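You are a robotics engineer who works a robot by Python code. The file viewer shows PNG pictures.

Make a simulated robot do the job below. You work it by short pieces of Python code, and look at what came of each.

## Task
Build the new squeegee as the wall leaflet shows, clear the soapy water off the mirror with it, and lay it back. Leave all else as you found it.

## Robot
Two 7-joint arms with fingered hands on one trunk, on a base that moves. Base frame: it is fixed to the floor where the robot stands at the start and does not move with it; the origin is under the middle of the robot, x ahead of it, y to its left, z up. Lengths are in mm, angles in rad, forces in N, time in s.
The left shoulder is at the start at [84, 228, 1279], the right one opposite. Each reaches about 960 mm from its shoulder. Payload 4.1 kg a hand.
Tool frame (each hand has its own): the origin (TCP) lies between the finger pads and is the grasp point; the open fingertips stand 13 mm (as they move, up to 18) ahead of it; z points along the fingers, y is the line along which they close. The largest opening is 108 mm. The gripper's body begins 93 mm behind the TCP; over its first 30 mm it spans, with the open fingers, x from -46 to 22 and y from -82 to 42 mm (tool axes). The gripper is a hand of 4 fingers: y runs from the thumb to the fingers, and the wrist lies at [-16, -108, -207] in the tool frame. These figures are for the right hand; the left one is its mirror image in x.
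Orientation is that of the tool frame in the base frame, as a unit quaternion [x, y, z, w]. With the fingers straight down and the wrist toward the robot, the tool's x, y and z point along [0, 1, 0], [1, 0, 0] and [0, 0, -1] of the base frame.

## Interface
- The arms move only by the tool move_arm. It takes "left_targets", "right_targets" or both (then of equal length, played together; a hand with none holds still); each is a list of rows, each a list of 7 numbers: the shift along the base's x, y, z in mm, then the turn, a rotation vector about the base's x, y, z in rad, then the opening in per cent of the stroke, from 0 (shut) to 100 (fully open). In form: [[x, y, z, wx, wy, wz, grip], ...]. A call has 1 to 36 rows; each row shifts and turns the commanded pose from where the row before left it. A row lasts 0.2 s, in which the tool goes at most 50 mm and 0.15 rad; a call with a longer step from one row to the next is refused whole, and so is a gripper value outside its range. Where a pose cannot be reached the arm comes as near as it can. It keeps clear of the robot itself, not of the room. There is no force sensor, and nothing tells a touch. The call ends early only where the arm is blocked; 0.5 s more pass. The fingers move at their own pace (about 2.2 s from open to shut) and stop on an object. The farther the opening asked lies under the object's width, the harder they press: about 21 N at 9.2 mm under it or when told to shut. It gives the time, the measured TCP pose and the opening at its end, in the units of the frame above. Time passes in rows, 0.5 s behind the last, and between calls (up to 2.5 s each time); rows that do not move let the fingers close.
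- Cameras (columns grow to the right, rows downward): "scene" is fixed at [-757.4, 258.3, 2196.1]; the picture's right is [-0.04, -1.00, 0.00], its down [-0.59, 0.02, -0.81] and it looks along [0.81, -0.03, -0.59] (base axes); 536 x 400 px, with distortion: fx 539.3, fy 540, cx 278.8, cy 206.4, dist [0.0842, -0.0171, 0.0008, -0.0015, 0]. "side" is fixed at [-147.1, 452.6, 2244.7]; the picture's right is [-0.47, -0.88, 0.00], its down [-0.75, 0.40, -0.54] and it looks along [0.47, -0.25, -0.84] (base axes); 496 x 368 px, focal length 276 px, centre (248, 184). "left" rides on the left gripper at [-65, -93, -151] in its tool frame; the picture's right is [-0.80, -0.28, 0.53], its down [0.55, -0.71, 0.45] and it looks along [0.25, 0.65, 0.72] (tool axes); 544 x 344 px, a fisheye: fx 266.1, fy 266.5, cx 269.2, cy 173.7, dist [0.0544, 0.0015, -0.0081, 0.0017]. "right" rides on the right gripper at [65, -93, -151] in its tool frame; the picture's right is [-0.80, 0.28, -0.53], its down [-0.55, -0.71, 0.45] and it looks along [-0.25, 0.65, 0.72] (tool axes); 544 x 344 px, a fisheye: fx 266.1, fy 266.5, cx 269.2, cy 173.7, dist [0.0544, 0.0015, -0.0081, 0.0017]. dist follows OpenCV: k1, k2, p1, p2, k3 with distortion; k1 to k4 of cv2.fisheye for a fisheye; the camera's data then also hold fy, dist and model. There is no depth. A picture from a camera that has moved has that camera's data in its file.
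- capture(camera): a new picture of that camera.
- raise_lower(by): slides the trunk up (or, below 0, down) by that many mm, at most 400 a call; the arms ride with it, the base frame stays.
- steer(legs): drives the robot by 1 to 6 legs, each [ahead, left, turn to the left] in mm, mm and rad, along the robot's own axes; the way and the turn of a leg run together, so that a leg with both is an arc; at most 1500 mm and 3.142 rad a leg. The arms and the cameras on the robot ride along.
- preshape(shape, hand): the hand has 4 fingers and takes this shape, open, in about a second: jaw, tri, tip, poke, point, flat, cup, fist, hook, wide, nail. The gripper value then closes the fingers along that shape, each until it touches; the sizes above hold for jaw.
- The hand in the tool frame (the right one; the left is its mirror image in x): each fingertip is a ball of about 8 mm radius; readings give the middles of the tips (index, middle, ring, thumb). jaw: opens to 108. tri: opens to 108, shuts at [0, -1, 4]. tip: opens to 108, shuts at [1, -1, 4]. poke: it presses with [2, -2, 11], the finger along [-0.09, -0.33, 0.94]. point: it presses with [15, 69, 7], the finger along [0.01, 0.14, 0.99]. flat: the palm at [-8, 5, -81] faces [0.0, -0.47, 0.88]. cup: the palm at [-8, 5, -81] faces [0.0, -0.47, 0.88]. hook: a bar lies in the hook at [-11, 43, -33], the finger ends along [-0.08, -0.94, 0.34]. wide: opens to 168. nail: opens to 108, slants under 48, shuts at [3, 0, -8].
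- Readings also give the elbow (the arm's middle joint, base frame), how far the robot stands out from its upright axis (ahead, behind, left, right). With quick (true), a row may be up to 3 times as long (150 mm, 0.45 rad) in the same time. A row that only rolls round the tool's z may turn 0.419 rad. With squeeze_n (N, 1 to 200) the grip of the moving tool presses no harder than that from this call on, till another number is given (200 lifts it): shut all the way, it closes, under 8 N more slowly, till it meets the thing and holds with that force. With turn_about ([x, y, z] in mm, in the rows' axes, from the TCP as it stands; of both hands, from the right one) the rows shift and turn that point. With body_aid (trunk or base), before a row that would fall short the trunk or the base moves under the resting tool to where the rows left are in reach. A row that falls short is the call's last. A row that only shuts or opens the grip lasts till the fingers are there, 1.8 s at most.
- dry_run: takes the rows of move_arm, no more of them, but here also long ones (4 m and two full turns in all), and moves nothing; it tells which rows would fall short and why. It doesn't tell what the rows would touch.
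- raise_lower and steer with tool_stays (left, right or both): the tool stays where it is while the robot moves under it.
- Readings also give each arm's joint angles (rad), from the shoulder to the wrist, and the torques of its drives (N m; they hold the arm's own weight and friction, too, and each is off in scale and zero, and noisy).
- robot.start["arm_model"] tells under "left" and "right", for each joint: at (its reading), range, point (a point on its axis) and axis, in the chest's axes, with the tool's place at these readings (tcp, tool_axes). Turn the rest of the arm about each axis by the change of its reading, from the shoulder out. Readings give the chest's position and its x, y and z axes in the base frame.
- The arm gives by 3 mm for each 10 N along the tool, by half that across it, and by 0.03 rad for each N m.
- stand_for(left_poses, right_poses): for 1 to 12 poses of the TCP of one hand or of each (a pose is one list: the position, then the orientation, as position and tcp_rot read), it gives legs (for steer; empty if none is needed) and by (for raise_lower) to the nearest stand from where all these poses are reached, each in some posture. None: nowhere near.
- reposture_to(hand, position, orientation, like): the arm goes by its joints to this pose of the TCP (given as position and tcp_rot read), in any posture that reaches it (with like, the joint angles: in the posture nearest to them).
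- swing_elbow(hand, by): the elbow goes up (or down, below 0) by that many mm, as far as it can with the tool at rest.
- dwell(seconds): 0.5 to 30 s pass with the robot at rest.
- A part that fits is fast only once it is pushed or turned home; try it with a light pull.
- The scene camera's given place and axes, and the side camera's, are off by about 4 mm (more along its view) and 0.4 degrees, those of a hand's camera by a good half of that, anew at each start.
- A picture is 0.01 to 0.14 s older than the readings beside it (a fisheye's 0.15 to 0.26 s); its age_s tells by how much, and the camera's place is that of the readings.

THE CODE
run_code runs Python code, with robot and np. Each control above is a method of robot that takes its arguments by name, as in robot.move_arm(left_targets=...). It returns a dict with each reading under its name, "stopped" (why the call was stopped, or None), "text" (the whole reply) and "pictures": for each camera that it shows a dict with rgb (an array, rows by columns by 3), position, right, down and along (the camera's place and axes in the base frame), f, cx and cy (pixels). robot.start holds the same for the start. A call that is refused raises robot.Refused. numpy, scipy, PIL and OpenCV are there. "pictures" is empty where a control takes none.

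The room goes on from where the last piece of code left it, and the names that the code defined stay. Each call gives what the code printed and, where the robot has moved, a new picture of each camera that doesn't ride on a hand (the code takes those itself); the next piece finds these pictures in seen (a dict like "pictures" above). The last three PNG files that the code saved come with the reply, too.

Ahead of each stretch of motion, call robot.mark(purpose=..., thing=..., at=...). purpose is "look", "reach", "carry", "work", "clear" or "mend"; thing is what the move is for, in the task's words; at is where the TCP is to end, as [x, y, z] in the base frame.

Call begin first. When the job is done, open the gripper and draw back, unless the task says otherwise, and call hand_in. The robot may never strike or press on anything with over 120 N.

Request:
begin()

```text
The code runs in /workdir/runs/start0.
clock: 0.0
left_position: [546.2, 130.5, 1323.6]
left_tcp_rot: [0.707, 0.707, -0.001, 0.0]
left_finger_gap: 107.5
left_shape: jaw
left_fingertips: [[-8.1, 60.9, 4.2], [10.2, 60.2, 4.1], [27.6, 62.2, -0.1], [6.5, -61.1, 2.3]]
left_joint angles: [2.435, 1.215, -1.817, 2.218, 1.681, -1.199, 1.452]
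left_joint torques: [14.65, -1.62, 6.89, -7.16, -1.26, 0.23, 0.08]
left_elbow: [256.9, 447.1, 1545.2]
right_position: [462.2, -324.6, 1348.0]
right_tcp_rot: [0.707, 0.707, -0.001, -0.002]
right_finger_gap: 107.7
right_shape: jaw
right_fingertips: [[8.3, 61.6, 3.9], [-10.1, 61.9, 4.1], [-28.2, 62.6, -0.4], [-7.0, -60.7, 1.6]]
right_joint angles: [1.3, 1.511, -0.326, 1.915, -1.525, 1.857, -2.405]
right_joint torques: [13.21, 7.04, 6.21, -3.13, 0.12, -0.72, 0.04]
right_elbow: [239.7, -576.0, 1354.2]
trunk travel left (down, up): [-750.0, 190.0]
robot x, y, heading: [0.2, -0.8, 0.001]
stands out: [628.0, 289.0, 521.0, 655.0]
chest position: [3.6, -0.6, 1243.0]
chest axes: [[1.0, 0.0, -0.0032], [0.0, 1.0, 0.0009], [0.0032, -0.0009, 1.0]]
at 0 s; pictures: scene, side
```

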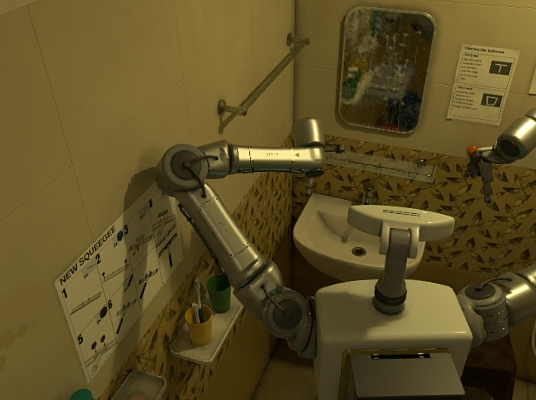

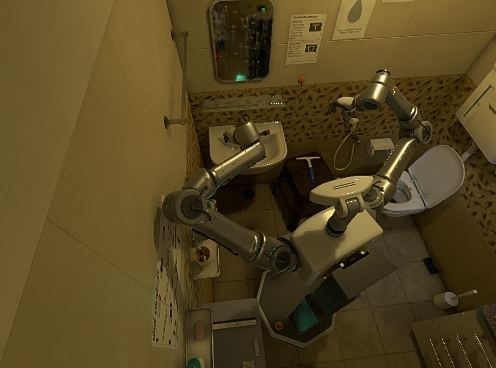

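```python
import numpy as np, cv2
from PIL import Image
print(robot.start.keys())
print(robot.start['arm_model'])
P={}
for c in ['scene','side','left','right']:
    r=robot.capture(camera=c)
    p=r['pictures'][c]; P[c]=p
    print(c,{k:v for k,v in p.items() if k!='rgb'})
def up(a,s): return cv2.resize(a,None,fx=s,fy=s,interpolation=cv2.INTER_CUBIC)
def save(a,n): Image.fromarray(a.astype(np.uint8)).save(n)
def gam(a,g=0.6): return (255*(a/255.)**g).astype(np.uint8)
save(up(gam(P['scene']['rgb']),3),'a.png')
save(up(gam(P['side']['rgb']),3),'b.png')
save(up(gam(np.vstack([P['left']['rgb'],P['right']['rgb']])),2),'c.png')
```

```text
dict_keys(['stopped', 'text', 'clock', 'left_position', 'left_tcp_rot', 'left_finger_gap', 'left_shape', 'left_fingertips', 'left_joint angles', 'left_joint torques', 'left_elbow', 'right_position', 'right_tcp_rot', 'right_finger_gap', 'right_shape', 'right_fingertips', 'right_joint angles', 'right_joint torques', 'right_elbow', 'trunk travel left (down, up)', 'robot x, y, heading', 'stands out', 'chest position', 'chest axes', 'pictures', 'arm_model'])
{'left': {'at': [2.43386, 1.21527, -1.81759, 2.21779, 1.68023, -1.19869, 1.45159], 'range': [[-1.15192, 2.96706], [-0.40143, 2.56563], [-2.56563, 2.56563], [0.03491, 2.51327], [-2.86234, 2.86234], [-2.00713, 2.00713], [-3.00197, 3.00197]], 'point': [[66.1, 166.7, 0.4], [80.1, 229.0, 36.9], [125.4, 300.4, 114.7], [252.6, 445.1, 303.7], [308.1, 349.8, 301.8], [428.9, 150.0, 291.4], [462.2, 149.9, 247.6]], 'axis': [[0.0009, -0.9556, -0.2947], [-0.7618, -0.1916, 0.6188], [-0.3941, -0.6211, -0.6775], [0.6132, 0.3714, -0.6972], [-0.3087, 0.9251, 0.2213], [-0.7897, -0.1196, -0.6017], [-0.6061, 0.0006, 0.7954]], 'slides': [False, False, False, False, False, False, False], 'tcp': [538.2, 133.6, 85.0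], 'tool_axes': [[-0.0002, 1.0, -0.0009], [1.0, 0.0002, 0.0054], [0.0054, -0.0009, -1.0]]}, 'right': {'at': [1.29992, 1.51198, -0.32568, 1.91498, -1.52612, 1.85738, -2.40559], 'range': [[-1.15192, 2.96706], [-0.40143, 2.56563], [-2.56563, 2.56563], [0.03491, 2.51327], [-2.86234, 2.86234], [-2.00713, 2.00713], [-3.00197, 3.00197]], 'point': [[66.1, -164.6, 0.7], [87.0, -233.5, 16.0], [125.8, -339.4, 37.7], [233.3, -575.3, 112.4], [290.7, -530.9, 195.3], [344.4, -337.9, 315.9], [377.7, -338.0, 272.1]], 'axis': [[-0.0009, -0.9551, 0.2963], [-0.2647, -0.2855, -0.9211], [0.3378, -0.9221, 0.1888], [-0.7711, -0.1561, 0.6173], [0.3942, 0.6444, 0.6553], [-0.534, 0.7409, -0.4074], [0.606, -0.0006, -0.7955]], 'slides': [False, False, False, False, False, False, False], 'tcp': [453.7, -321.9, 109.5], 'tool_axes': [[0.0, 1.0, -0.0008], [1.0, 0.0, 0.0053], [0.0053, -0.0008, -1.0]]}}
scene {'position': array([-757.4,  258.3, 2196.1]), 'right': array([-0.0368, -0.9993,  0.    ]), 'down': array([-0.591 ,  0.0217, -0.8064]), 'along': array([ 0.8058, -0.0296, -0.5914]), 'f': 539.3, 'cx': 278.8, 'cy': 206.4, 'fy': 540.0, 'dist': array([ 0.0842, -0.0171,  0.0008, -0.0015,  0.    ]), 'model': 'radial', 'age_s': 0.07}
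side {'position': array([-147.1,  452.6, 2244.7]), 'right': array([-0.4696, -0.8829,  0.    ]), 'down': array([-0.7454,  0.3964, -0.5359]), 'along': array([ 0.4731, -0.2516, -0.8443]), 'f': 275.9, 'cx': 248.0, 'cy': 184.0, 'age_s': 0.09}
left {'position': array([ 454.1,   67.2, 1476.3]), 'right': array([-0.284, -0.797, -0.533]), 'down': array([-0.7063,  0.5499, -0.4459]), 'along': array([ 0.6485,  0.2499, -0.7191]), 'f': 266.1, 'cx': 269.2, 'cy': 173.7, 'fy': 266.5, 'dist': array([ 0.0544,  0.0015, -0.0081,  0.0017]), 'model': 'fisheye', 'age_s': 0.247}
right {'position': array([ 369.6, -260.4, 1500.1]), 'right': array([ 0.2845, -0.7982,  0.531 ]), 'down': array([-0.7068, -0.5488, -0.4464]), 'along': array([ 0.6478, -0.2483, -0.7203]), 'f': 266.1, 'cx': 269.2, 'cy': 173.7, 'fy': 266.5, 'dist': array([ 0.0544,  0.0015, -0.0081,  0.0017]), 'model': 'fisheye', 'age_s': 0.219}
at 0 s; pictures: a.png, b.png, c.png
```

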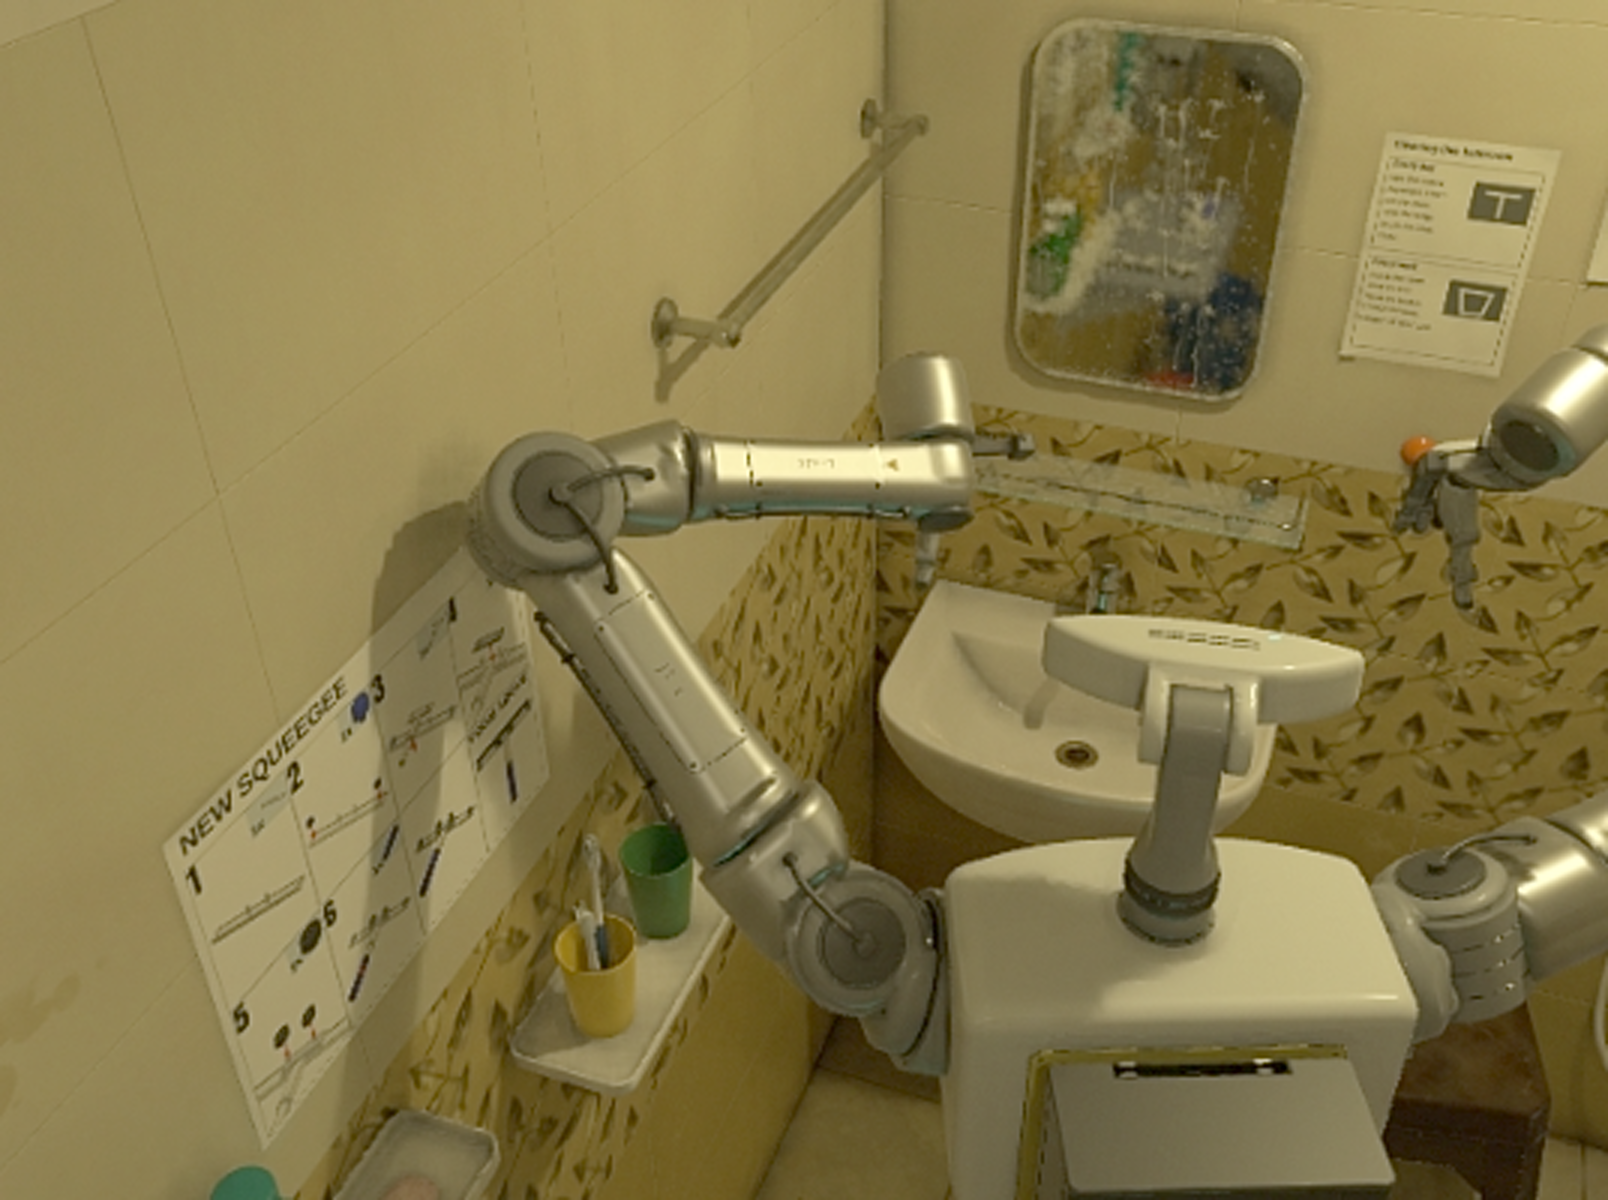

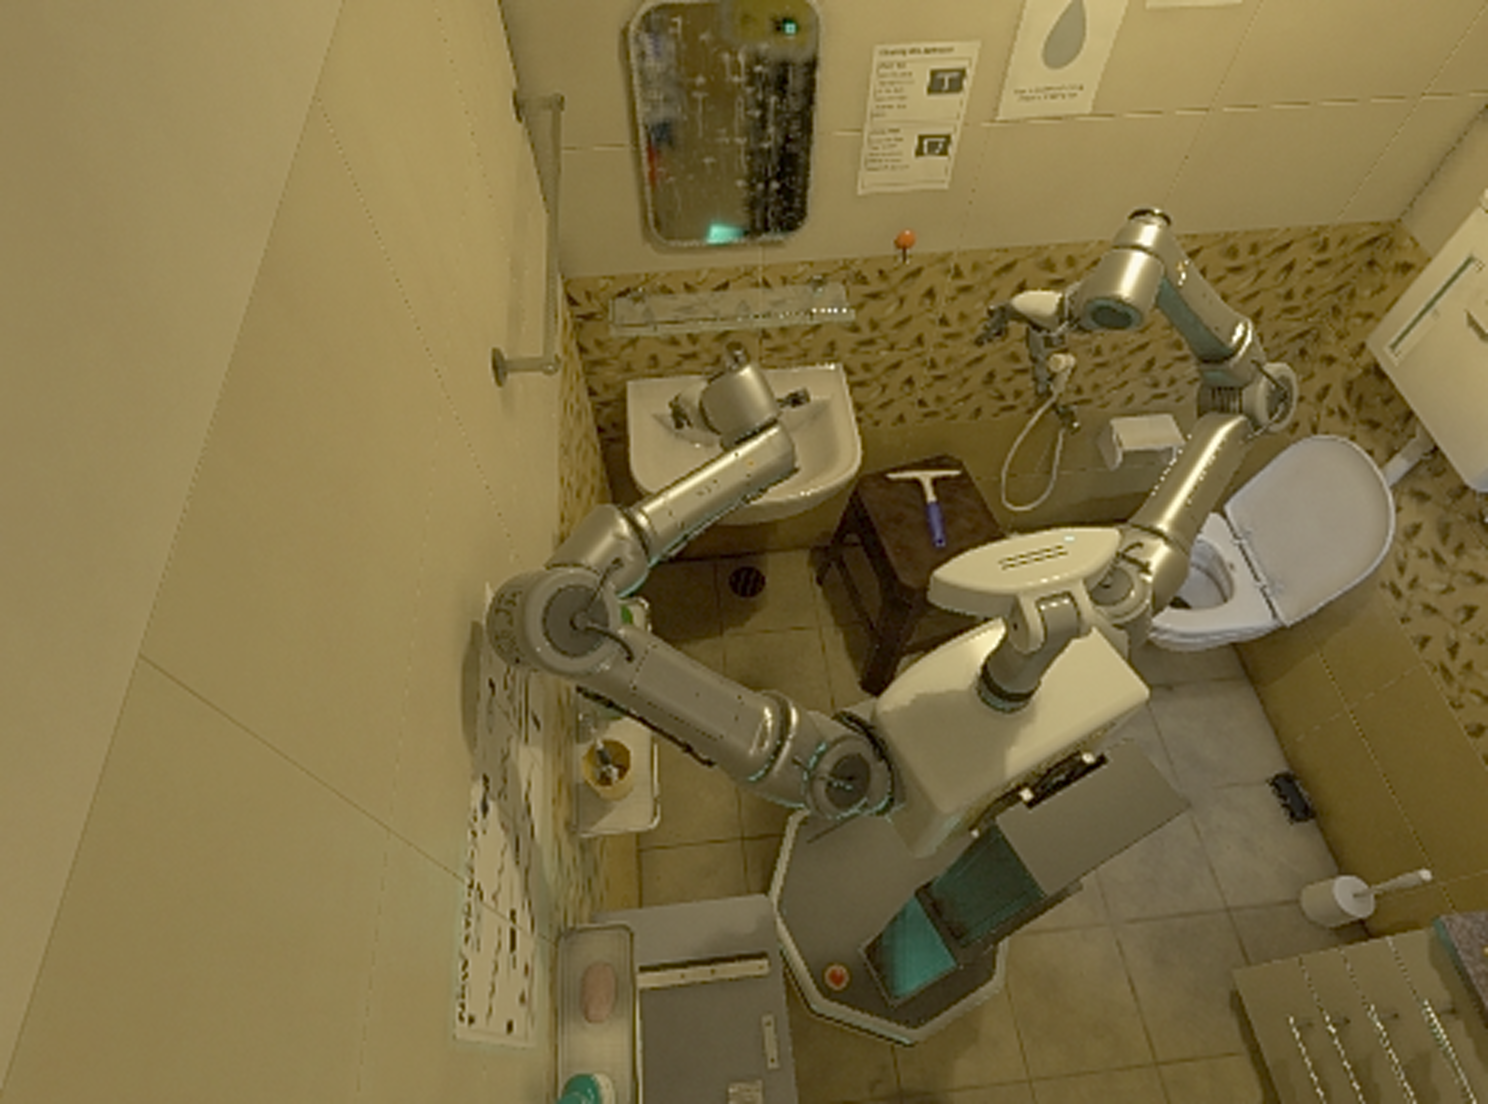

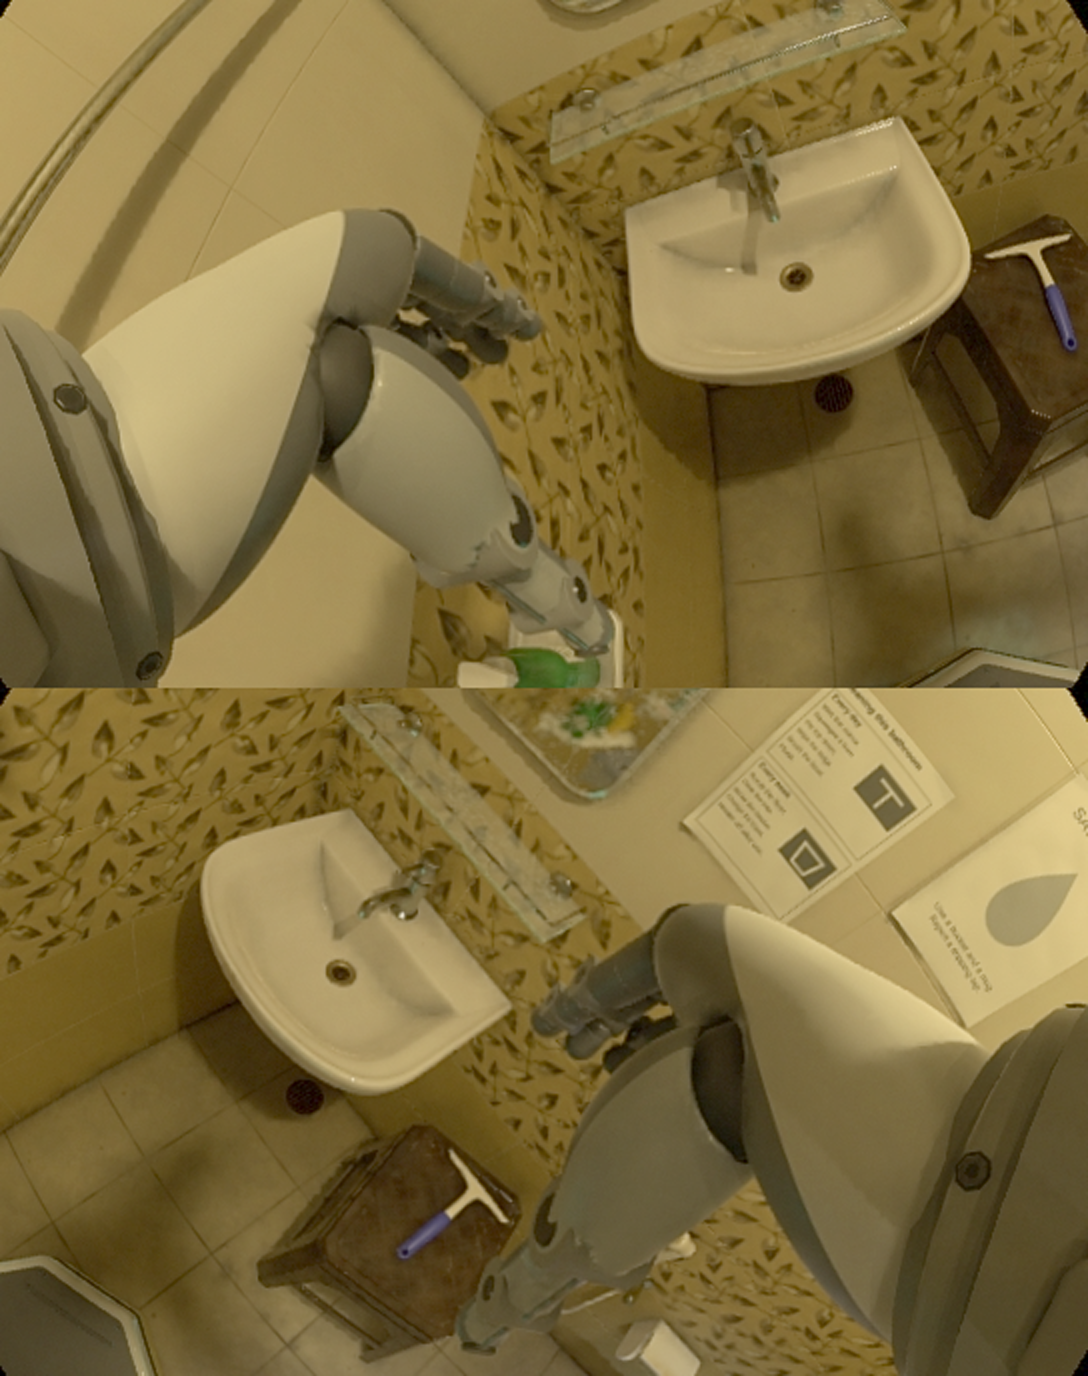

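```python
from scipy.spatial.transform import Rotation as Rot
def ray(p,u,v):
    K=np.array([[p['f'],0,p['cx']],[0,p.get('fy',p['f']),p['cy']],[0,0,1.]])
    pt=np.array([[[u,v]]],float)
    m=p.get('model')
    if m=='fisheye':
        x=(u-p['cx'])/p['f']; y=(v-p['cy'])/p['fy']; td=np.hypot(x,y); th=td; k=p['dist']
        for _ in range(20):
            f=th*(1+k[0]*th**2+k[1]*th**4+k[2]*th**6+k[3]*th**8)-td
            df=1+3*k[0]*th**2+5*k[1]*th**4+7*k[2]*th**6+9*k[3]*th**8
            th-=f/df
        s=np.sin(th)/max(td,1e-9)
        d=np.array([x*s,y*s,np.cos(th)])
    elif m=='radial':
        x,y=cv2.undistortPoints(pt,K,np.array(p['dist']))[0,0]; d=np.array([x,y,1.])
    else:
        d=np.array([(u-p['cx'])/p['f'],(v-p['cy'])/p['f'],1.])
    w=d[0]*np.array(p['right'])+d[1]*np.array(p['down'])+d[2]*np.array(p['along'])
    return np.array(p['position'],float),w/np.linalg.norm(w)
def proj(p,X):
    X=np.asarray(X,float); D=X-np.array(p['position'])
    x=D@np.array(p['right']); y=D@np.array(p['down']); z=D@np.array(p['along'])
    m=p.get('model')
    if m=='fisheye':
        r=np.hypot(x,y); th=np.arctan2(r,z); k=p['dist']
        td=th*(1+k[0]*th**2+k[1]*th**4+k[2]*th**6+k[3]*th**8)
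        s=td/np.maximum(r,1e-9); a=x*s;b=y*s
    else:
        a=x/z;b=y/z
        if m=='radial':
            k1,k2,p1,p2,k3=p['dist']; r2=a*a+b*b; c=1+k1*r2+k2*r2**2+k3*r2**3
            a,b=a*c+2*p1*a*b+p2*(r2+2*a*a), b*c+p1*(r2+2*b*b)+2*p2*a*b
    return np.stack([p['f']*a+p['cx'],p.get('fy',p['f'])*b+p['cy']],-1)
def tri(*obs):
    A=np.zeros((3,3));b=np.zeros(3);R=[]
    for p,u,v in obs:
        o,d=ray(p,u,v); M=np.eye(3)-np.outer(d,d); A+=M;b+=M@o;R.append((o,M))
    X=np.linalg.solve(A,b)
    return X,[round(float(np.linalg.norm(M@(X-o))),1) for o,M in R]
def onplane(p,u,v,P0,n):
    o,d=ray(p,u,v); n=np.array(n,float); t=((np.array(P0,float)-o)@n)/(d@n); return o+t*d
def onz(p,u,v,z): return onplane(p,u,v,[0,0,z],[0,0,1])
def rect(p,O,ex,ey,w,h,s,interp=cv2.INTER_CUBIC):
    # O top-left; ex right, ey down (unit), w,h mm ; s px/mm
    xs=(np.arange(int(w*s))+.5)/s; ys=(np.arange(int(h*s))+.5)/s
    X=np.array(O,float)+xs[None,:,None]*np.array(ex,float)+ys[:,None,None]*np.array(ey,float)
    uv=proj(p,X).astype(np.float32)
    return cv2.remap(p['rgb'],uv[...,0],uv[...,1],interp)
np.set_printoptions(precision=1,suppress=True)
S=P['scene'];D=P['side'];L=P['left'];R=P['right']
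f3=lambda u,v:((u+.5)/3-.5,(v+.5)/3-.5)
f2=lambda u,v:((u+.5)/2-.5,(v+.5)/2-.5)
pairs={'leafTL':((165,848),(455,1040)),'leafBL':((264,1148),(533,1047)),'rail near':((665,323),(500,366)),'rail far':((870,118),(520,104)),'notice TL':((1388,133),(876,43)),'notice BL':((1340,357),(857,193)),'noticeTR':((1560,151),(980,41)),'noticeBR':((1499,376),(947,188)),'orange':((1417,450),(905,240)),'shelf FR':((1302,547),(854,319)),'mirror bot':((1130,388),(725,246))}
for k,(a,b) in pairs.items():
    print(k,*tri((S,*f3(*a)),(D,*f3(*b))))
print('drain',tri((L,*f2(795,276)),(R,*f2(340,972-688)),(S,*f3(1075,753))))
print('floor drain',tri((L,*f2(833,393)),(R,*f2(305,1097-688)),(D,*f3(747,582))))
save(up(gam(S['rgb'][170:400,30:200]),6),'a.png')
save(up(gam(D['rgb'][270:368,140:290]),9),'b.png')
```

```text
leafTL [ -17.9  640.7 1492.9] [0.5, 0.5]
leafBL [ -12.6  642.8 1191.9] [0.8, 0.8]
rail near [ 635.3  370.5 1521.1] [2.4, 2.4]
rail far [1171.5  151.7 1522. ] [4.9, 4.9]
notice TL [1038.3 -427.8 1538.8] [4.9, 4.9]
notice BL [1037.2 -427.  1261.8] [4.3, 4.3]
noticeTR [ 968.9 -592.3 1536.7] [7.3, 7.3]
noticeBR [ 969.8 -594.7 1263.3] [7.8, 7.8]
orange [ 985.6 -526.6 1155.8] [6.2, 6.2]
shelf FR [ 933.5 -386.2 1047.9] [8.1, 8.1]
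mirror bot [1127.8 -187.5 1171.9] [11.5, 11.5]
drain (array([ 954.1, -137.3,  697.1]), [5.3, 7.1, 2.7])
floor drain (array([1011.3, -176.7,   -6.5]), [6.8, 8.8, 5.7])
at 0 s; pictures: a.png, b.png
```

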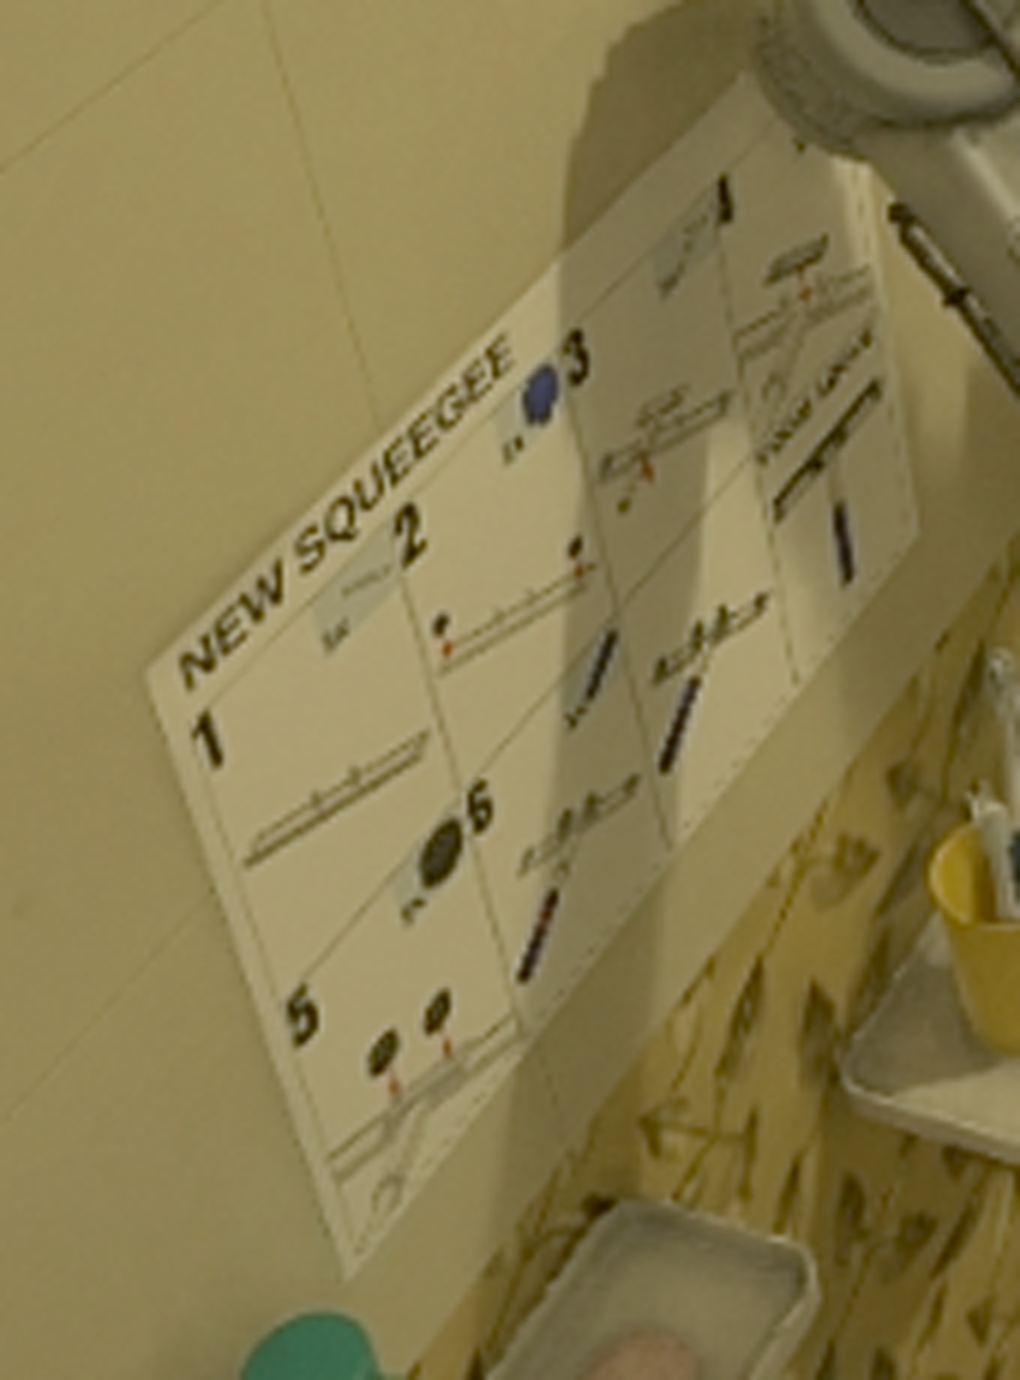

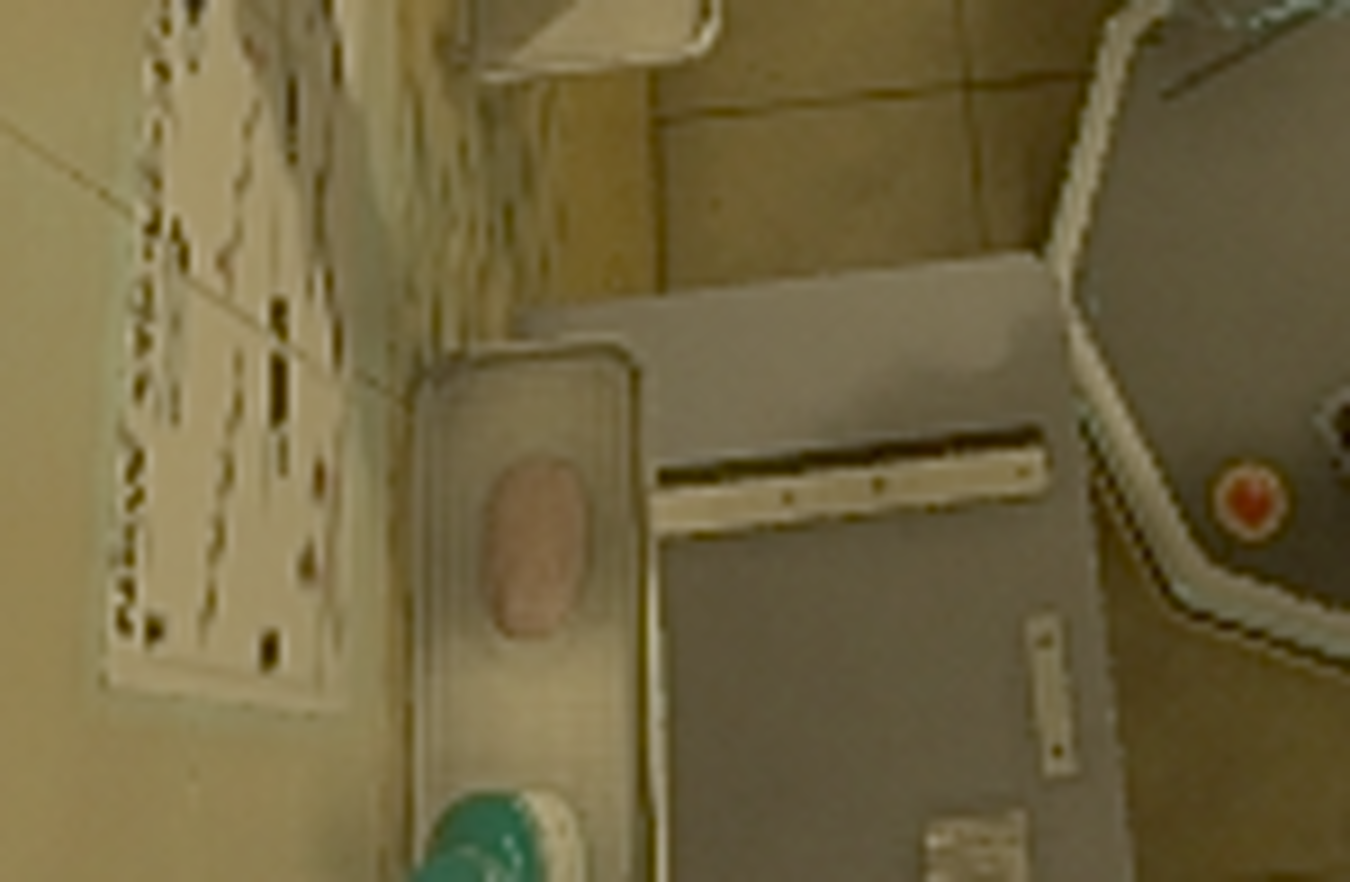

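```python
ang=np.radians(-22.4)
A_=np.array([np.cos(ang),np.sin(ang),0]);B_=np.array([-np.sin(ang),np.cos(ang),0]);Z_=np.array([0,0,1.])
RM=np.stack([A_,B_,Z_],1)
def W(a,b=None,z=None):
    v=np.array(a if b is None else [a,b,z],float); return v@RM.T
def toR(X): return np.asarray(X,float)@RM
for k,(a,b) in pairs.items():
    print(k,toR(tri((S,*f3(*a)),(D,*f3(*b)))[0]))
im=rect(S,W(-290,587,1520),A_,-Z_,680,360,2.2)
save(gam(im),'a.png')
im=rect(S,W(1123,650,1800),-B_,-Z_,1100,1200,1.0)
im2=rect(D,W(1123,650,1800),-B_,-Z_,1100,1200,1.0)
save(gam(np.hstack([im,im2])),'b.png')
im=rect(D,W(1300,700,0),-B_,-A_,2400,2200,.5)
save(gam(im),'c.png')
```

```text
leafTL [-260.7  585.6 1492.9]
leafBL [-256.6  589.5 1191.9]
rail near [ 446.2  584.6 1521.1]
rail far [1025.2  586.7 1522. ]
notice TL [1123.     0.1 1538.8]
notice BL [1121.7    0.5 1261.8]
noticeTR [1121.5 -178.4 1536.7]
noticeBR [1123.3 -180.2 1263.3]
orange [1111.9 -111.3 1155.8]
shelf FR [1010.2   -1.3 1047.9]
mirror bot [1114.2  256.5 1171.9]
at 0 s; pictures: a.png, c.png
```

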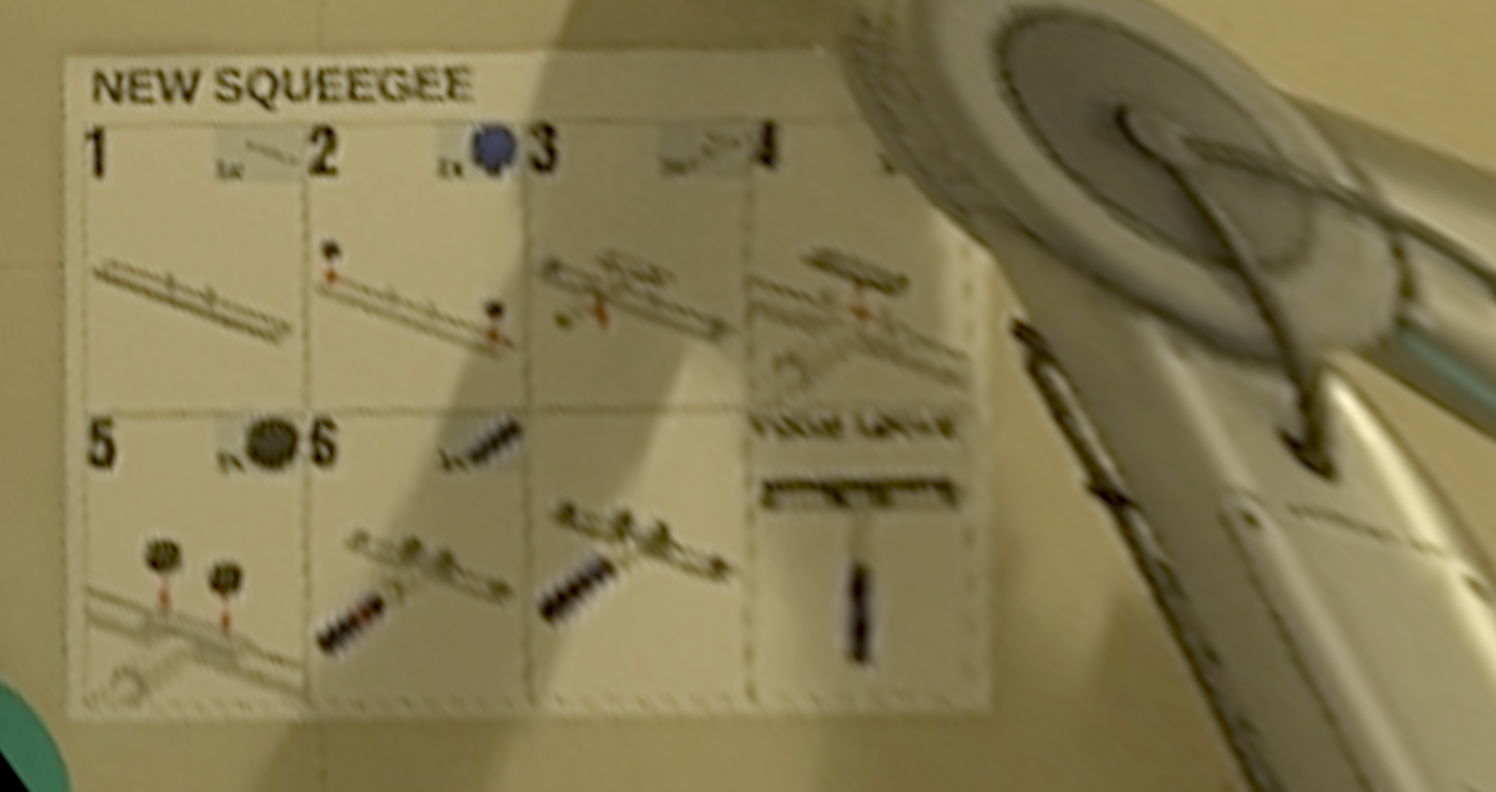

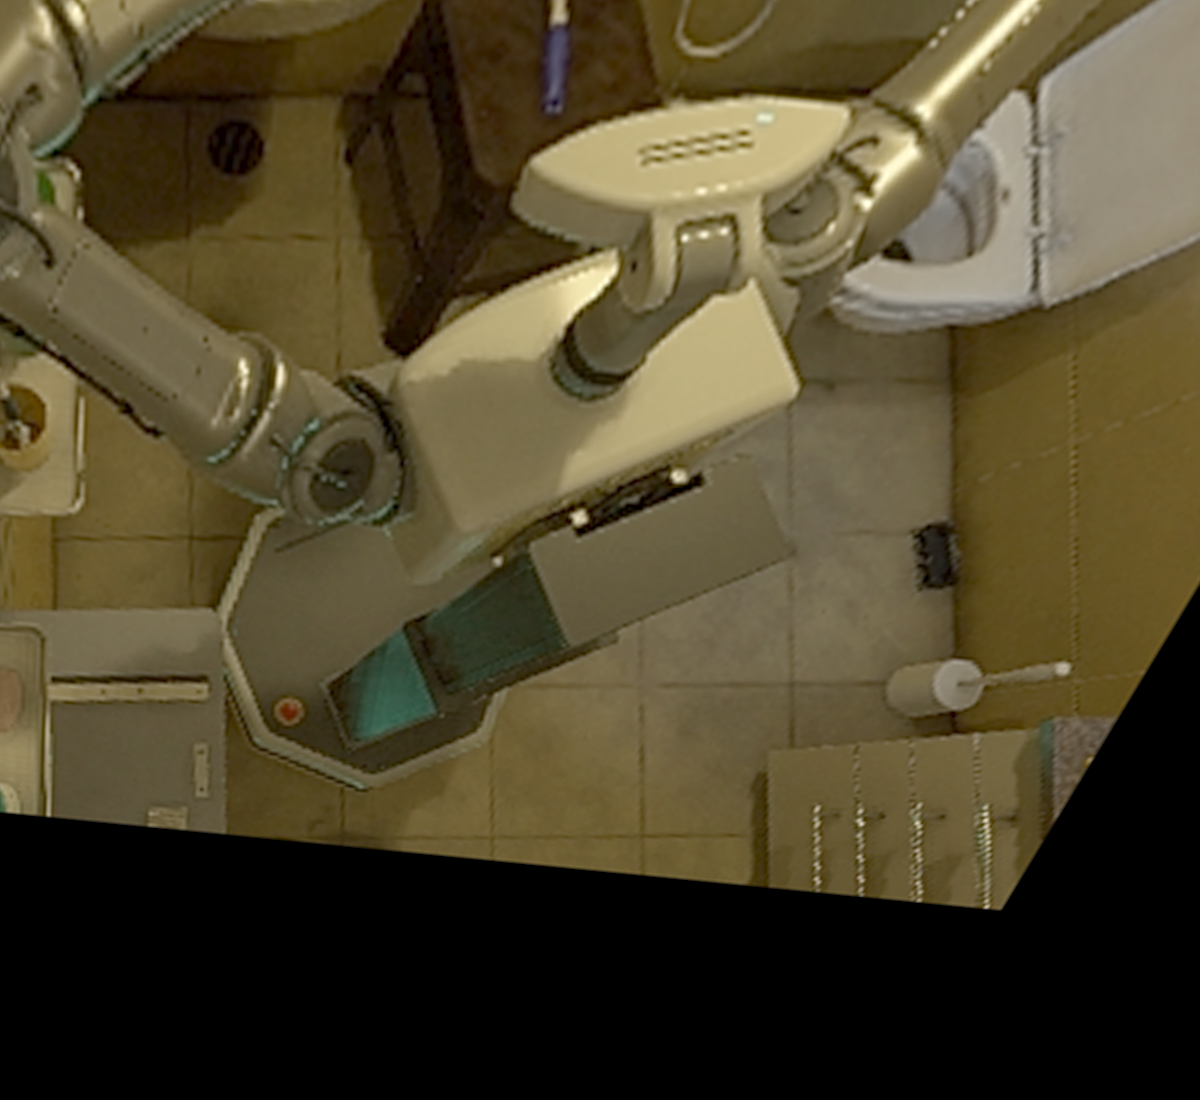

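```python
im=rect(S,W(1110,520,1760),-B_,-Z_,560,680,1.3)
im2=rect(D,W(1110,520,1760),-B_,-Z_,560,680,1.3)
save(gam(np.hstack([im,im2])),'a.png')
im=rect(R,W(1123,20,1560),-B_,-Z_,230,320,3)
im2=rect(S,W(1123,20,1560),-B_,-Z_,230,320,3)
save(gam(np.hstack([im,im2]),0.9),'b.png')
import pickle; pickle.dump(P,open('P0.pkl','wb'))
for k,(a,b) in {'soap tray corner':((497,1135),(632,930)),'cupshelf corner':((632,1090),(657,829)),'green bottle top':((243,1185),(578,1095)),'yellowcup':((597,945),(606,762))}.items():
    X,e=tri((S,*f3(*a)),(D,*f3(*b)));print(k,toR(X),e)
print(toR(S['position']),toR(D['position']))
print(toR(robot.start['left_elbow']),toR(robot.start['right_elbow']))
```

```text
soap tray corner [-133.1  488.5 1091.9] [2.8, 2.8]
cupshelf corner [ 23.9 459.6 967.1] [5.1, 5.1]
green bottle top [-312.3  537.1 1254.2] [9.2, 9.2]
yellowcup [ 104.   525.7 1052.1] [2.3, 2.3]
[-798.7  -49.8 2196.1] [-308.5  362.4 2244.7]
[  67.1  511.3 1545.2] [ 441.1 -441.2 1354.2]
at 0 s; pictures: a.png, b.png
```

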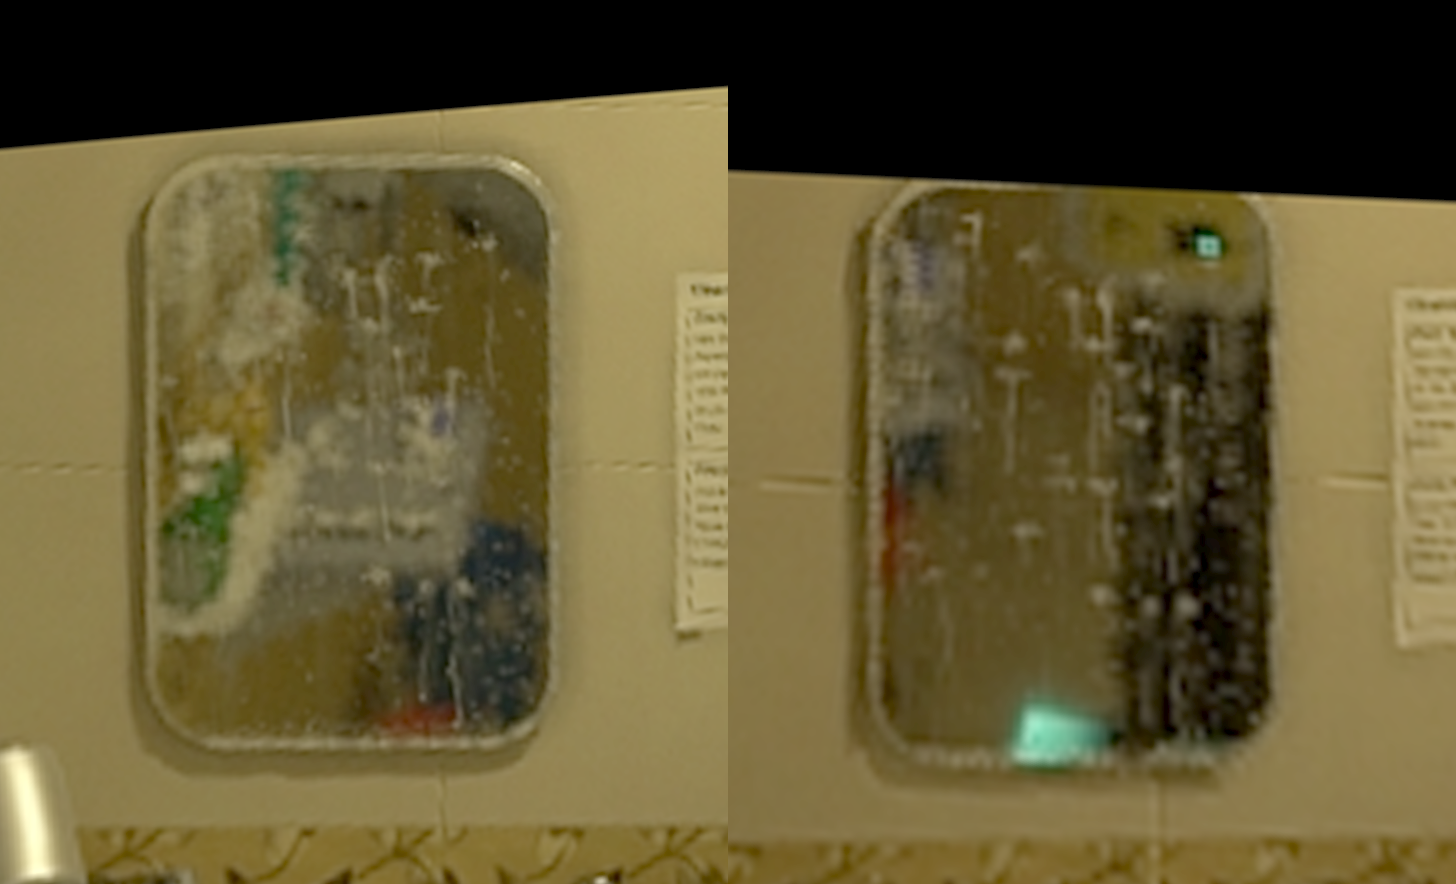

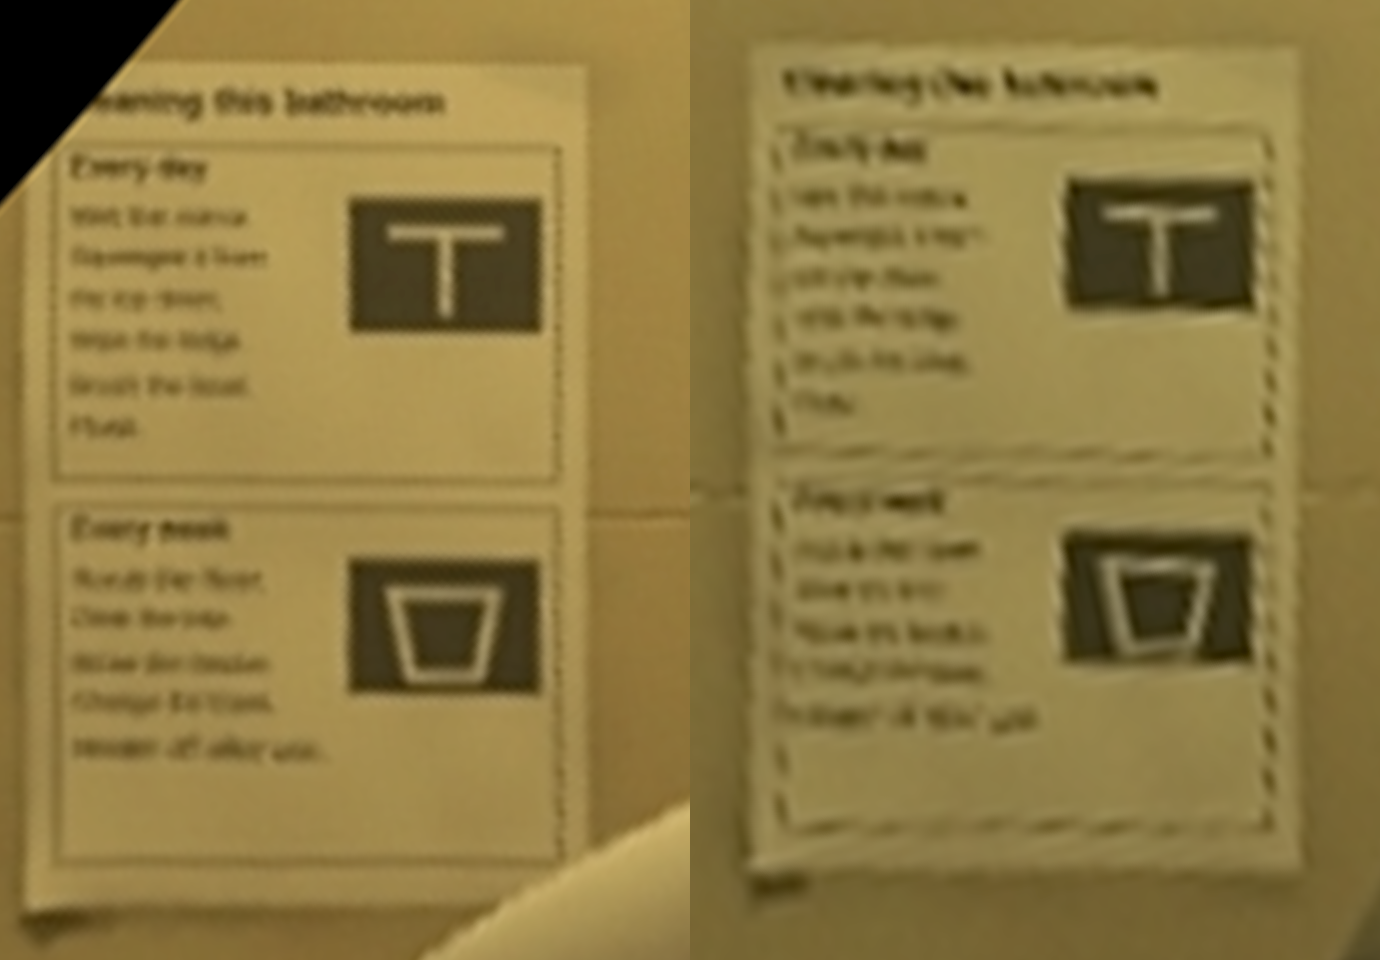

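```python
ST=robot.start
def leg_to(cur,tgt):
    # cur,tgt: x,y,heading in base frame
    th=tgt[2]-cur[2]; c,s=np.cos(cur[2]),np.sin(cur[2])
    d=np.array([[c,s],[-s,c]])@(np.array(tgt[:2])-np.array(cur[:2]))
    if abs(th)>1e-4:
        V=np.array([[np.sin(th),-(1-np.cos(th))],[1-np.cos(th),np.sin(th)]])/th
        d=np.linalg.solve(V,d)
    return [float(d[0]),float(d[1]),float(th)]
H_T=ang+np.pi/2
w1=list(W(-90,-130,0)[:2])+[0.25]; w2=list(W(-300,-150,0)[:2])+[H_T]
legs=[leg_to(ST['robot x, y, heading'],w1),leg_to(w1,w2)]
print(legs,w2)
c,s=np.cos(H_T),np.sin(H_T)
robot.mark(purpose='reach',thing='parts of the new squeegee on the table',at=[float(w2[0]+546*c-130*s),float(w2[1]+546*s+130*c),1323])
ST=robot.steer(legs=legs); print(ST['text'])
def cap(c):
    return robot.capture(camera=c)['pictures'][c]
L1=cap('left');R1=cap('right')
save(up(gam(L1['rgb']),2.5),'a.png');save(up(gam(R1['rgb']),2.5),'b.png')
```

```text
[[-142.9229855132368, -67.95958138559266, 0.249], [-116.17125621308563, 185.34832627506364, 0.9298425743481666]] [np.float64(-334.52436653623505), np.float64(-24.360792136764736), np.float64(1.1798425743481666)]
clock: 4.3
left_position: [-255.4, 531.4, 1324.6]
left_tcp_rot: [0.188, 0.982, -0.001, -0.001]
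left_finger_gap: 107.5
left_shape: jaw
left_fingertips: [[-8.1, 60.9, 4.2], [10.2, 60.2, 4.1], [27.6, 62.2, -0.1], [6.5, -61.1, 2.3]]
left_joint angles: [2.433, 1.215, -1.817, 2.217, 1.681, -1.199, 1.45]
left_joint torques: [14.45, -1.29, 6.62, -7.42, -1.28, 0.3, 0.05]
left_elbow: [-650.4, 374.7, 1547.8]
right_position: [137.6, 285.6, 1348.3]
right_tcp_rot: [0.188, 0.982, 0.0, -0.001]
right_finger_gap: 107.7
right_shape: jaw
right_fingertips: [[8.3, 61.6, 3.9], [-10.1, 61.9, 4.1], [-28.2, 62.6, -0.4], [-7.0, -60.7, 1.6]]
right_joint angles: [1.3, 1.511, -0.326, 1.915, -1.525, 1.857, -2.405]
right_joint torques: [13.08, 6.92, 5.96, -3.14, 0.06, -0.67, 0.01]
right_elbow: [289.5, -14.9, 1351.7]
trunk travel left (down, up): [-750.0, 190.0]
robot x, y, heading: [-335.3, -22.4, 1.194]
stands out: [628.0, 289.0, 522.0, 655.0]
chest position: [-331.4, -21.5, 1242.8]
chest axes: [[0.3675, 0.93, -0.003], [-0.93, 0.3675, 0.0005], [0.0015, 0.0026, 1.0]]
at 4 s; pictures: scene, side, a.png, b.png
```

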